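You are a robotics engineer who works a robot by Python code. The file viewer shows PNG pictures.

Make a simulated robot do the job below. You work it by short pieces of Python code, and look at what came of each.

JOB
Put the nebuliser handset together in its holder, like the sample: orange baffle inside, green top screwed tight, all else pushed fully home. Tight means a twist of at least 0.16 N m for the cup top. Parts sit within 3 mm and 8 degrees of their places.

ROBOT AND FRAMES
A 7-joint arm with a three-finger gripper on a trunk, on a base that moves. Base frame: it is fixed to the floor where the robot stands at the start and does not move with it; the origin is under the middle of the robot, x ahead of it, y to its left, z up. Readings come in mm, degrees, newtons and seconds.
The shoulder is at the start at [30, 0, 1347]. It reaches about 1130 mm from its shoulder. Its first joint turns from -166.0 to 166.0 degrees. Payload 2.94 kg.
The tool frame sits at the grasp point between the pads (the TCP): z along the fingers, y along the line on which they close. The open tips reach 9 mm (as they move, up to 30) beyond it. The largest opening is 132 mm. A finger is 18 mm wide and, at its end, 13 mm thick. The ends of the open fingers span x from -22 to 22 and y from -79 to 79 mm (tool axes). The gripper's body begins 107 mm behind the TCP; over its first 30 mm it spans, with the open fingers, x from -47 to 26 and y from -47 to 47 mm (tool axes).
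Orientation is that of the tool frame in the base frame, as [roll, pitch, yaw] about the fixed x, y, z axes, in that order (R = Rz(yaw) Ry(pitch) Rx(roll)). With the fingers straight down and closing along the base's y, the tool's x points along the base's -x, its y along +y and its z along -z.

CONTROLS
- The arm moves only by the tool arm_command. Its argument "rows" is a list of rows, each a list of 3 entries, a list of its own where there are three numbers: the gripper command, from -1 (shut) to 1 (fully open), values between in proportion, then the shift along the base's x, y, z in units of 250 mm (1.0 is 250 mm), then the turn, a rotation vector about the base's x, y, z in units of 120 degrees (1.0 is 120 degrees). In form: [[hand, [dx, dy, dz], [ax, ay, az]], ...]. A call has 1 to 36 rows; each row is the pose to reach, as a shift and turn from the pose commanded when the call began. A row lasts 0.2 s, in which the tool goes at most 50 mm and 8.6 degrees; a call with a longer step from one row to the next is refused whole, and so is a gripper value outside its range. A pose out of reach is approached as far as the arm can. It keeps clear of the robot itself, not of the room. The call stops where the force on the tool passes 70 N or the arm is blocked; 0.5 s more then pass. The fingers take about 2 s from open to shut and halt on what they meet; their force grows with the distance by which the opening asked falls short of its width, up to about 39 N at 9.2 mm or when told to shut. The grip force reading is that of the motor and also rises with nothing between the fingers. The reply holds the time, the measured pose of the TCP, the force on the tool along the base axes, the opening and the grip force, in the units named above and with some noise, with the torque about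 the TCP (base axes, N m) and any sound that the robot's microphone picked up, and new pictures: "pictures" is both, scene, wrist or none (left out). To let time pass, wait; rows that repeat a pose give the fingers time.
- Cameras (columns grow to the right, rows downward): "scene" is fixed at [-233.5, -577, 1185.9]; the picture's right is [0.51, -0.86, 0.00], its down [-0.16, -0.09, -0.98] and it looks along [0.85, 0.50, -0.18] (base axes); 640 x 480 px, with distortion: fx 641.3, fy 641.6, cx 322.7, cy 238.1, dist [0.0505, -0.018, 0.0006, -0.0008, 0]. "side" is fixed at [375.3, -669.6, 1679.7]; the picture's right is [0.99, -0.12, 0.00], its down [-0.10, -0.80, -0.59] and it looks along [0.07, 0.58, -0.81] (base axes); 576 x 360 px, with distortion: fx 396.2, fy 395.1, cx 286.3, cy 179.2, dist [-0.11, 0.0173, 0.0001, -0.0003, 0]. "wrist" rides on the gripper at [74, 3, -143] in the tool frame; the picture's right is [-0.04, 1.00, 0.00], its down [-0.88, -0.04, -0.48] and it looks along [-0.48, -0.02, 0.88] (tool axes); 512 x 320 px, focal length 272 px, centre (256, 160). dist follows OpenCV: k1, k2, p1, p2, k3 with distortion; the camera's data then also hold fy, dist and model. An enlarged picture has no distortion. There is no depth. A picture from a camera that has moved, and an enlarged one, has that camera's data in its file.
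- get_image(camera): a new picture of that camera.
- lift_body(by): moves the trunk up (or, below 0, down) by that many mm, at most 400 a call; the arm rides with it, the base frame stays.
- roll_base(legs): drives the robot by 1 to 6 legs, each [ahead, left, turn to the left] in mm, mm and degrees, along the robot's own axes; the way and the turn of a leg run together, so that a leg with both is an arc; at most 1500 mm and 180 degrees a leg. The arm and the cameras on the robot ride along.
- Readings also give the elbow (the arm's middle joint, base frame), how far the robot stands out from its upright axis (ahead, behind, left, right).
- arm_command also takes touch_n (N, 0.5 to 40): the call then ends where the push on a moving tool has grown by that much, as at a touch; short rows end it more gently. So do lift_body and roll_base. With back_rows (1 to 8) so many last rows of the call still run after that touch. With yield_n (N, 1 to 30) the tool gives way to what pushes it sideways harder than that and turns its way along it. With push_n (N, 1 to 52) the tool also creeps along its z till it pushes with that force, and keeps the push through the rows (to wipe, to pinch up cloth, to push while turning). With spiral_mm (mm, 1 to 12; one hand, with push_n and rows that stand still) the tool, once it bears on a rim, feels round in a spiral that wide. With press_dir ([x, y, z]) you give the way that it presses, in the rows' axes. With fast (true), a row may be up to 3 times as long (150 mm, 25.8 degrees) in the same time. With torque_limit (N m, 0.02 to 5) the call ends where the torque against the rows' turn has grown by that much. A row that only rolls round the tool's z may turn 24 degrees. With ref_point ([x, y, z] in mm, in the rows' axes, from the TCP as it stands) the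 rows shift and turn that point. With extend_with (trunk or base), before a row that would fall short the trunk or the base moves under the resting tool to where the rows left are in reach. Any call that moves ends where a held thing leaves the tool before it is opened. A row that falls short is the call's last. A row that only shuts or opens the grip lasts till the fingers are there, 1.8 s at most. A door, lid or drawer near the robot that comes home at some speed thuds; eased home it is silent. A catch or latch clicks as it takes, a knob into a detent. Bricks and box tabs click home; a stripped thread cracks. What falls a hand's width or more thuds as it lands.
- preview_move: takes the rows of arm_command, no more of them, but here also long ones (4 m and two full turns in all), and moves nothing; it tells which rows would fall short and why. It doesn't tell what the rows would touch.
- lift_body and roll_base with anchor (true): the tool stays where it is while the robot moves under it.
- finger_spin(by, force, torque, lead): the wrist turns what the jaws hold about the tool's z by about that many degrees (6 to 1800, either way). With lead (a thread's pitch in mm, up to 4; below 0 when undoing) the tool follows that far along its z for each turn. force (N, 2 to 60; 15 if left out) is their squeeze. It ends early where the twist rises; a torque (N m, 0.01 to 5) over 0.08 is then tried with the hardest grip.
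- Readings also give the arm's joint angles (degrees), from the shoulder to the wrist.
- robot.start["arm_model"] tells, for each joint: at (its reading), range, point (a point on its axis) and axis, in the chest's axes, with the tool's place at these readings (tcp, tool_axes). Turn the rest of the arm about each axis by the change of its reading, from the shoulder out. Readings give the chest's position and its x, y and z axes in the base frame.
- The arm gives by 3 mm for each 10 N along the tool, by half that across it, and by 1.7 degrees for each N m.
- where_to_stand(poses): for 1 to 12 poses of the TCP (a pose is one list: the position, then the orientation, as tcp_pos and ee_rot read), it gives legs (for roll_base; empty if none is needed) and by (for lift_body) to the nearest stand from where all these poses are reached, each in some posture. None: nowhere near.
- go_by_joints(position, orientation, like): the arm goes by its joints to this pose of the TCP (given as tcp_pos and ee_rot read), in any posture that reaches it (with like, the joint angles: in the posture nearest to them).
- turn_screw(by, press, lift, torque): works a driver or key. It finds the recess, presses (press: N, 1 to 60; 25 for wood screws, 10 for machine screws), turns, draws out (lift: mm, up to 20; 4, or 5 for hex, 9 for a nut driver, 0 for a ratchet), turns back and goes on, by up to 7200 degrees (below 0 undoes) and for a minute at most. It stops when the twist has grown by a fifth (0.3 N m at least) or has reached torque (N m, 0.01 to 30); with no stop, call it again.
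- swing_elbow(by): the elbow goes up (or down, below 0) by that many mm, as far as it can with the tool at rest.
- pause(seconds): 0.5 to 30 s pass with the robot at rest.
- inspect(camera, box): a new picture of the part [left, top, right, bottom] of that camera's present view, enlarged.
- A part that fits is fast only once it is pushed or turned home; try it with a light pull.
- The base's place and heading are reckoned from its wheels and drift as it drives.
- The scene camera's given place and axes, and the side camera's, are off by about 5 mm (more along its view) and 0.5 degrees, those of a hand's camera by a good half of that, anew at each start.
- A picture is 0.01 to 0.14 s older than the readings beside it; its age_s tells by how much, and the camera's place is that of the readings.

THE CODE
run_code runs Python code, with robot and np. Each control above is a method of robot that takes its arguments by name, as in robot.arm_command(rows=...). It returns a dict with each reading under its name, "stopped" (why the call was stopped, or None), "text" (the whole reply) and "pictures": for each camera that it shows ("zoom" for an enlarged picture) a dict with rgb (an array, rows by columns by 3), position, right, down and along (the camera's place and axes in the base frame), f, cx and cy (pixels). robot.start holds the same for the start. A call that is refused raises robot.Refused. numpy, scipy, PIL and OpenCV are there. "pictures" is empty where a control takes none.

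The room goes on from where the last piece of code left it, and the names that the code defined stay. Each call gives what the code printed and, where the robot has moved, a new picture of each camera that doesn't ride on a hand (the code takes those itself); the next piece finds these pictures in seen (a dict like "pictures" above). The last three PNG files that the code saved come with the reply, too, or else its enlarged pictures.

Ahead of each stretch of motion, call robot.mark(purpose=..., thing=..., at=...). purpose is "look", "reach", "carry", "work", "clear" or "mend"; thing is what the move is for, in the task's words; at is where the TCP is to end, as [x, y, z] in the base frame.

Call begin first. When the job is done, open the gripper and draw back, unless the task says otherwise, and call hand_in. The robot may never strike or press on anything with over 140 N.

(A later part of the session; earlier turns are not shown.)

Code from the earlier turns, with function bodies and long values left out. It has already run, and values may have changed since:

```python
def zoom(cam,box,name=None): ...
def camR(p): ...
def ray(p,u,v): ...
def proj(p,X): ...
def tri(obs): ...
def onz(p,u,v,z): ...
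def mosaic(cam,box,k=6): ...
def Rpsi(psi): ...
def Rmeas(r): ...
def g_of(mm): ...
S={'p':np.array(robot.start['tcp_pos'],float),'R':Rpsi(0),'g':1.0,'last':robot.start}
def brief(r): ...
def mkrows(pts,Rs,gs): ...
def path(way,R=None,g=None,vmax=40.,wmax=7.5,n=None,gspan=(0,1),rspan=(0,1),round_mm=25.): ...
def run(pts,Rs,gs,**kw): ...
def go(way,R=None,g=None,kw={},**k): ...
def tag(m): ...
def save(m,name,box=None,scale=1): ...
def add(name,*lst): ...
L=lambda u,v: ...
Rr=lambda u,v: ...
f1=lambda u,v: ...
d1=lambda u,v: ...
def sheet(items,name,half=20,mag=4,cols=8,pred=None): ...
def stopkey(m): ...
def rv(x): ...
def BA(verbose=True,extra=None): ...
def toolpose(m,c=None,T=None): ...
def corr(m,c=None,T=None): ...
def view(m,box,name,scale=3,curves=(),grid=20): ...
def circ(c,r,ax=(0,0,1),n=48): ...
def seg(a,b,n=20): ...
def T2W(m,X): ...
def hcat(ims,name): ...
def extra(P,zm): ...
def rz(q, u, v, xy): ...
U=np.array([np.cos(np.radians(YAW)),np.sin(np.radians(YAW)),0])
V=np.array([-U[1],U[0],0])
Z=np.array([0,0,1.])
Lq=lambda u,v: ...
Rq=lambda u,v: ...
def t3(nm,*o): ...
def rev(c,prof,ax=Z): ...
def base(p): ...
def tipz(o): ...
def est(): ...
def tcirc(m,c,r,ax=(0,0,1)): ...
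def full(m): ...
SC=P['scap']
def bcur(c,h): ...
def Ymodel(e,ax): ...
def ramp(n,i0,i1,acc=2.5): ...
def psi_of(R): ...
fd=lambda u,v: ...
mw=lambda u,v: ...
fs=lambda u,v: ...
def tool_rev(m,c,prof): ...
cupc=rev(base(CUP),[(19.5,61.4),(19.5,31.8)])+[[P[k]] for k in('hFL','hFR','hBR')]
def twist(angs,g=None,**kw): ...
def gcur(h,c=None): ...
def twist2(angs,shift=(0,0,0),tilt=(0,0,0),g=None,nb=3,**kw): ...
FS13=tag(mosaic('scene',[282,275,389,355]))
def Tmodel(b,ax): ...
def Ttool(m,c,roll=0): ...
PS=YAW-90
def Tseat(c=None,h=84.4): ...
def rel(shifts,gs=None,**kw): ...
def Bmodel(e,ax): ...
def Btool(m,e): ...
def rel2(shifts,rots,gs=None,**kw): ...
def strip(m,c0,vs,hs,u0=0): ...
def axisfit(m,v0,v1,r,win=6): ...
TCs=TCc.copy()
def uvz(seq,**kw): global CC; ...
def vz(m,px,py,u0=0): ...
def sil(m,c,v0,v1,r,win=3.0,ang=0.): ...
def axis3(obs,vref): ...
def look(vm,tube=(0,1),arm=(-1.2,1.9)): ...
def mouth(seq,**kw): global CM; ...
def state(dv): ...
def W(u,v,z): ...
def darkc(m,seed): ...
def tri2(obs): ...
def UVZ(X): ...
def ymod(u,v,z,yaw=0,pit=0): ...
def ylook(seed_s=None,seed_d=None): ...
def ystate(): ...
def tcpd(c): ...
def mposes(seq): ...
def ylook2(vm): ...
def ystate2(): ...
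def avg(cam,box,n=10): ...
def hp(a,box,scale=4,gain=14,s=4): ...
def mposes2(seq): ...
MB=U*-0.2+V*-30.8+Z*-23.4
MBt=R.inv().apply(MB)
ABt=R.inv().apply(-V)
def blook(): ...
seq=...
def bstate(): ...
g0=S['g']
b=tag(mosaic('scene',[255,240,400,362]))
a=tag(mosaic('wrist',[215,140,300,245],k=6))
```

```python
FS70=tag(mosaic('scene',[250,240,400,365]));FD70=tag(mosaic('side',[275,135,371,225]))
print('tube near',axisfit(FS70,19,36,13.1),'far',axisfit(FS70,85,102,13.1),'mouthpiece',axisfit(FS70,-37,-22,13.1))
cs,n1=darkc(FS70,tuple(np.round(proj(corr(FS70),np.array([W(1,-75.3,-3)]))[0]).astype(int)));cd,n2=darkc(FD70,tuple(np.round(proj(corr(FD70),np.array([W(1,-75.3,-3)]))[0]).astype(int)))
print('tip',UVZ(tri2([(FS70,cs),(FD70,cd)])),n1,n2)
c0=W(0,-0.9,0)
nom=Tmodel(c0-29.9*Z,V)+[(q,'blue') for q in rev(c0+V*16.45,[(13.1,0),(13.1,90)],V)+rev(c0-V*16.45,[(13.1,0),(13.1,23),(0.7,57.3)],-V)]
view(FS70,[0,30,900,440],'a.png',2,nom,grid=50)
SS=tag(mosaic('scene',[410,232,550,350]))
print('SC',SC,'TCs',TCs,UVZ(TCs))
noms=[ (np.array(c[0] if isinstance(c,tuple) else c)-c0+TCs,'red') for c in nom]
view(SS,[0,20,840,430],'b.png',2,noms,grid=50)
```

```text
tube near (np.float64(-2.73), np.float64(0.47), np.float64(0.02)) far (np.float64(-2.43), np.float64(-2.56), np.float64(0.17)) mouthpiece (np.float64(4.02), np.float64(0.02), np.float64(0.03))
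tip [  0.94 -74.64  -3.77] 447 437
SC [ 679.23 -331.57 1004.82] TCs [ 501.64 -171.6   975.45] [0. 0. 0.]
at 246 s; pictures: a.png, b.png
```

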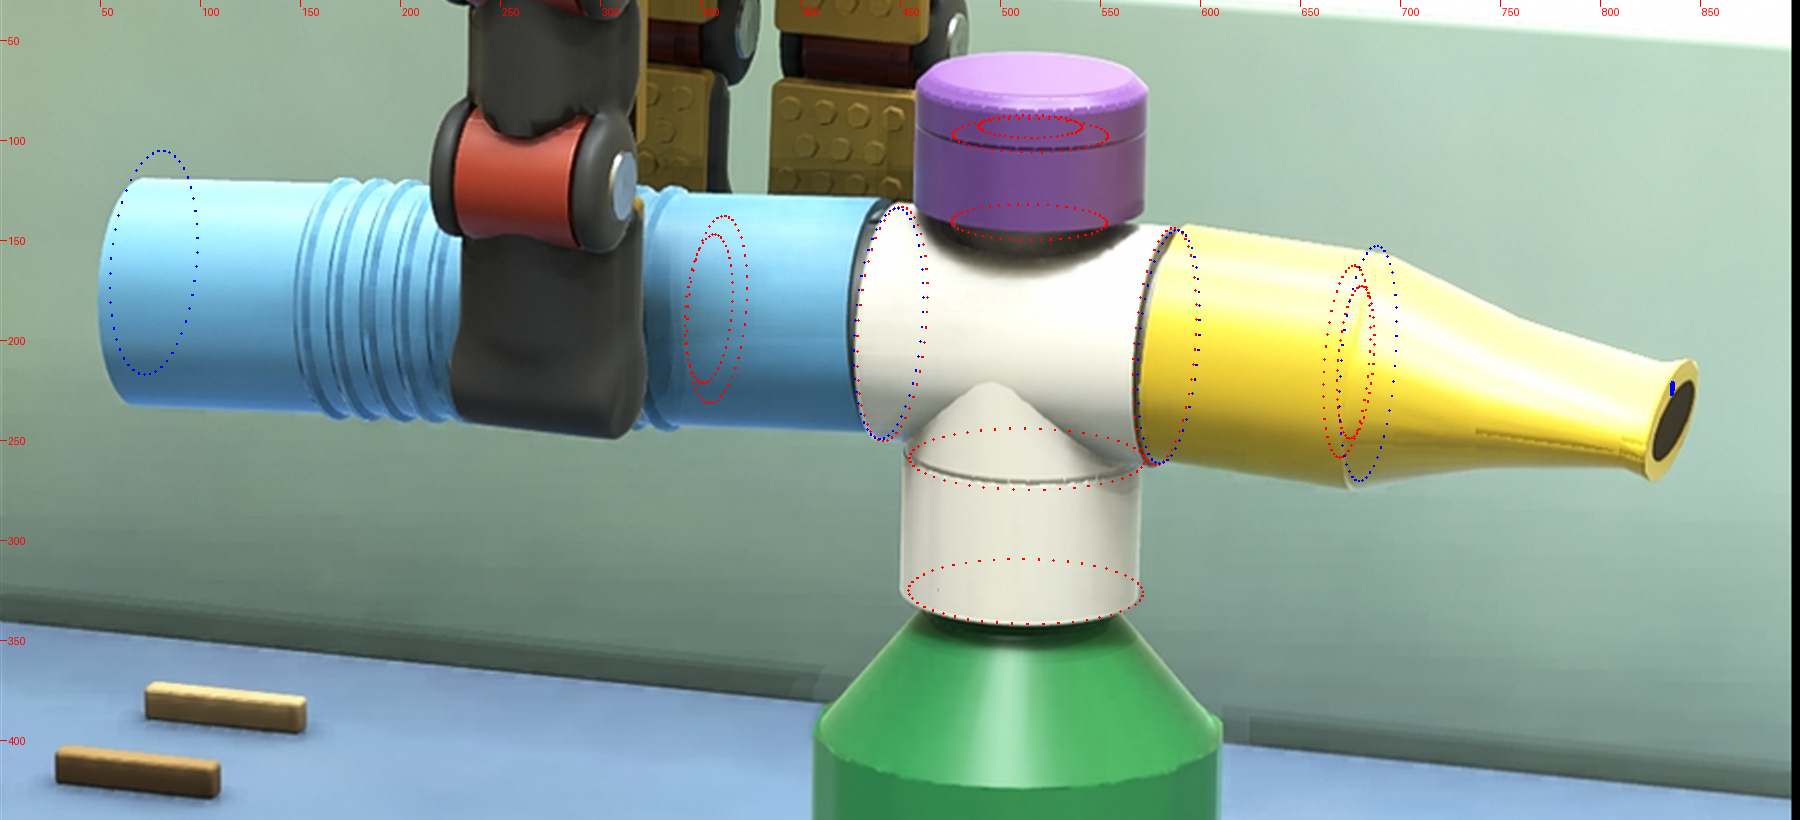

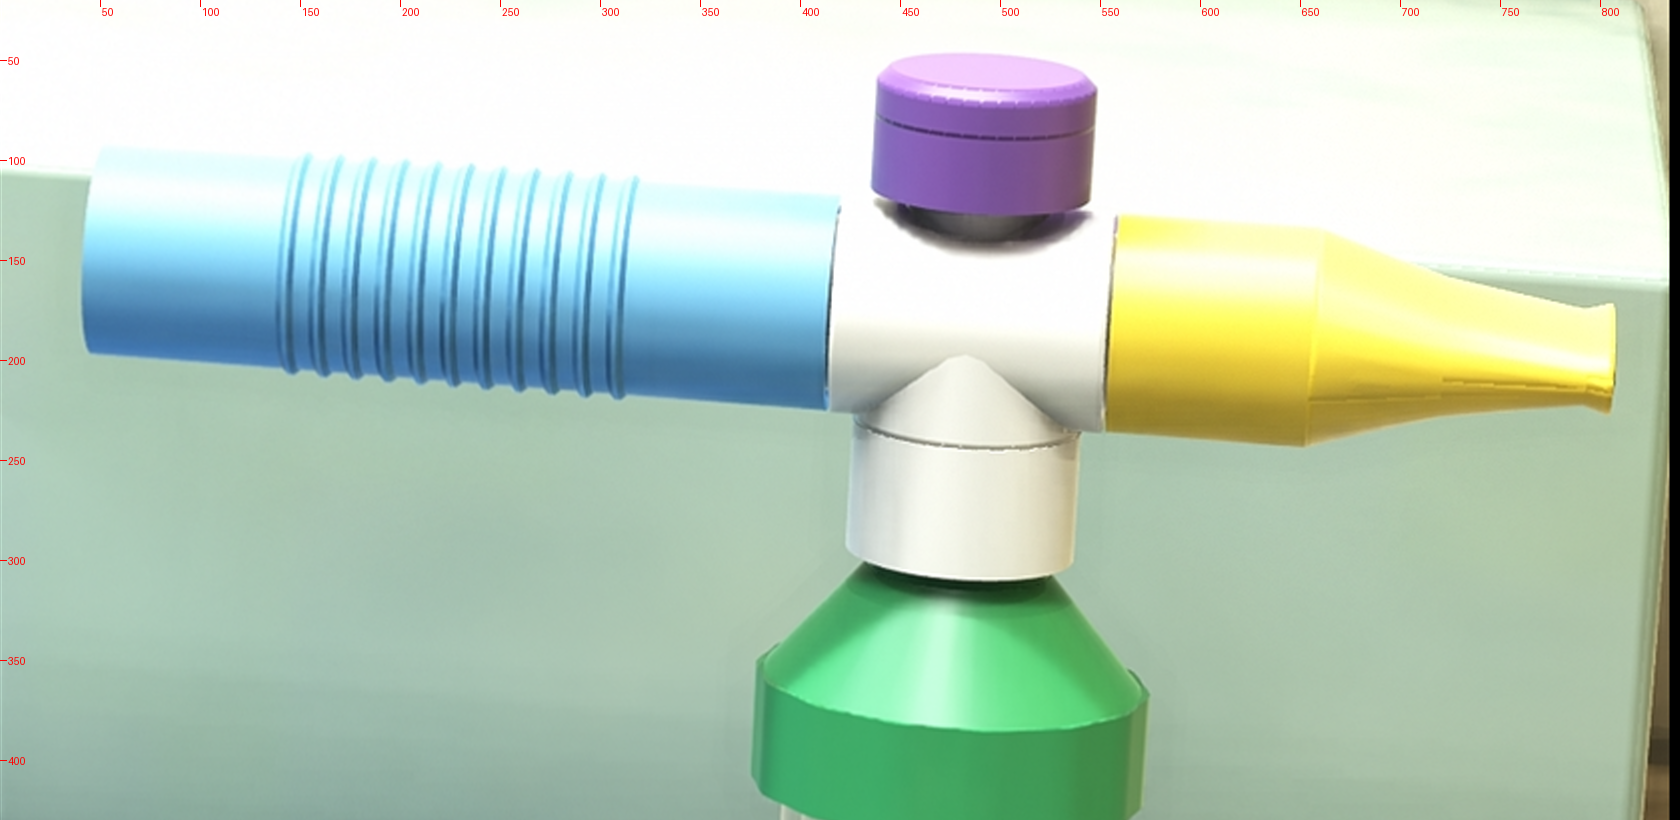

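```python
p0=S['p'].copy();tg=p0+Z*150-U*60+V*20
robot.mark(purpose='clear',thing='nebuliser handset',at=list(map(float,tg)))
pts,Rs,gs=path([p0+Z*75,tg],Rpsi(PS),g_of(100),n=9,round_mm=30)
r=run(pts,Rs,gs)
w=est()
FS71=tag(mosaic('scene',[250,240,400,365]));FD71=tag(mosaic('side',[275,135,371,225]))
print('tube near',axisfit(FS71,19,36,13.1),'far',axisfit(FS71,85,102,13.1),'mouthpiece',axisfit(FS71,-37,-22,13.1))
hcat([view(FS71,full(FS71),None,1.2,cupc,grid=50),view(FD71,full(FD71),None,1.4,grid=50)],'a.png')
def crop(m,X,hw,hh,s):
    x,y=proj(corr(m),np.array([X]))[0];return view(m,[x-hw,y-hh,x+hw,y+hh],None,s,grid=0)
Xg=W(0,0,-62);Xs=np.array([679.23,-331.57,Xg[2]])
hcat([crop(FS13,Xg,130,170,2),crop(FS71,Xg-0.5*V,130,170,2),crop(SS,Xs,130,170,2)],'b.png')
```

```text
{'time': 248.3, 'tcp_pos': [429.4, -121.8, 1150.9], 'ee_rot': [179.9, -0.1, 102.5], 'wrist_force': [1.0, 0.5, 0.2], 'wrist_torque': [0.0, 0.0, -0.03], 'opening': 99.4, 'grasp_force': 0.0, 'stopped': None}
est [ 429.28 -122.37 1151.18] tilt(x,y) [0.14 0.01] psi -77.48
tube near (np.float64(-2.74), np.float64(0.51), np.float64(0.02)) far (np.float64(-2.29), np.float64(-2.52), np.float64(0.17)) mouthpiece (np.float64(3.96), np.float64(0.01), np.float64(0.03))
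at 248 s; pictures: scene, side, a.png, b.png
```

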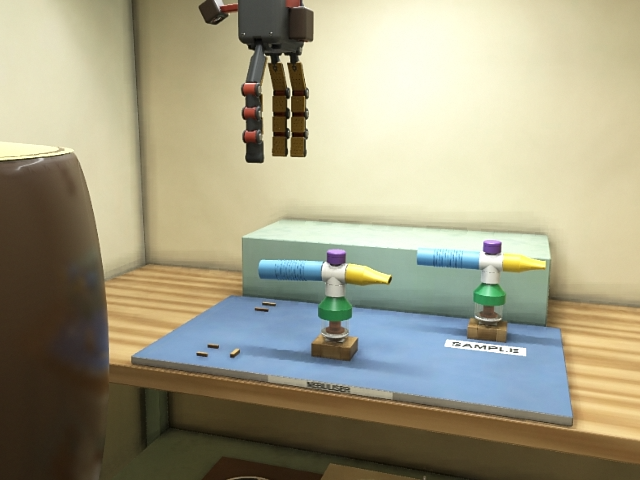

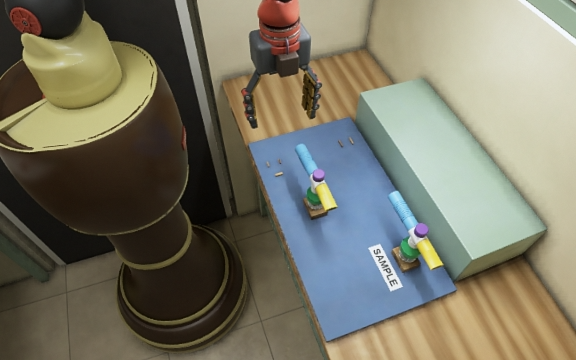

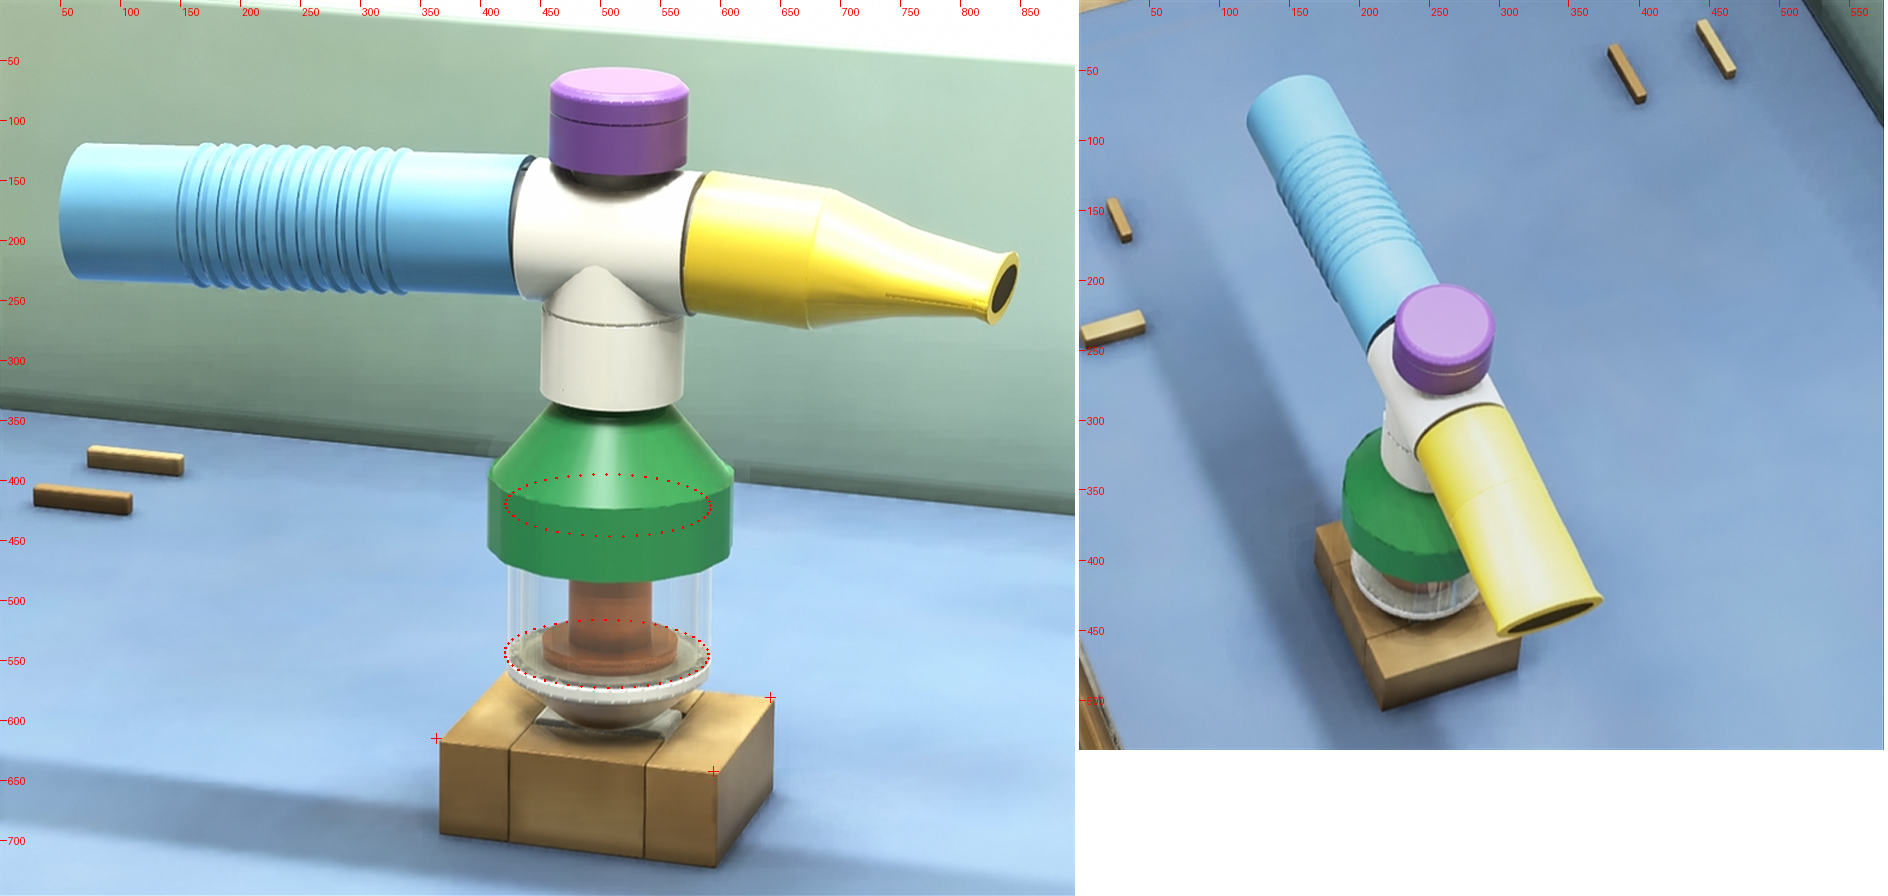

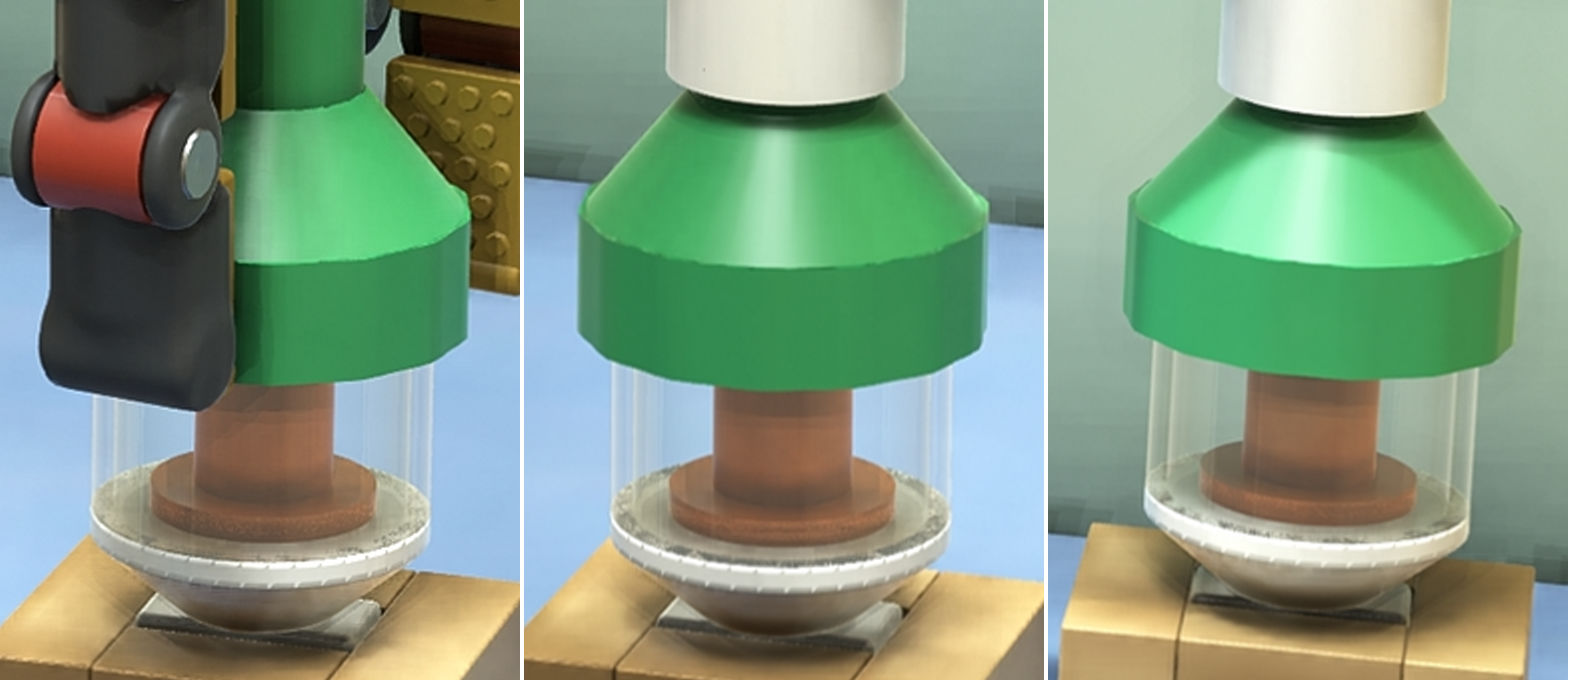

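Request:
hand_in()

```text
Handed in.
```

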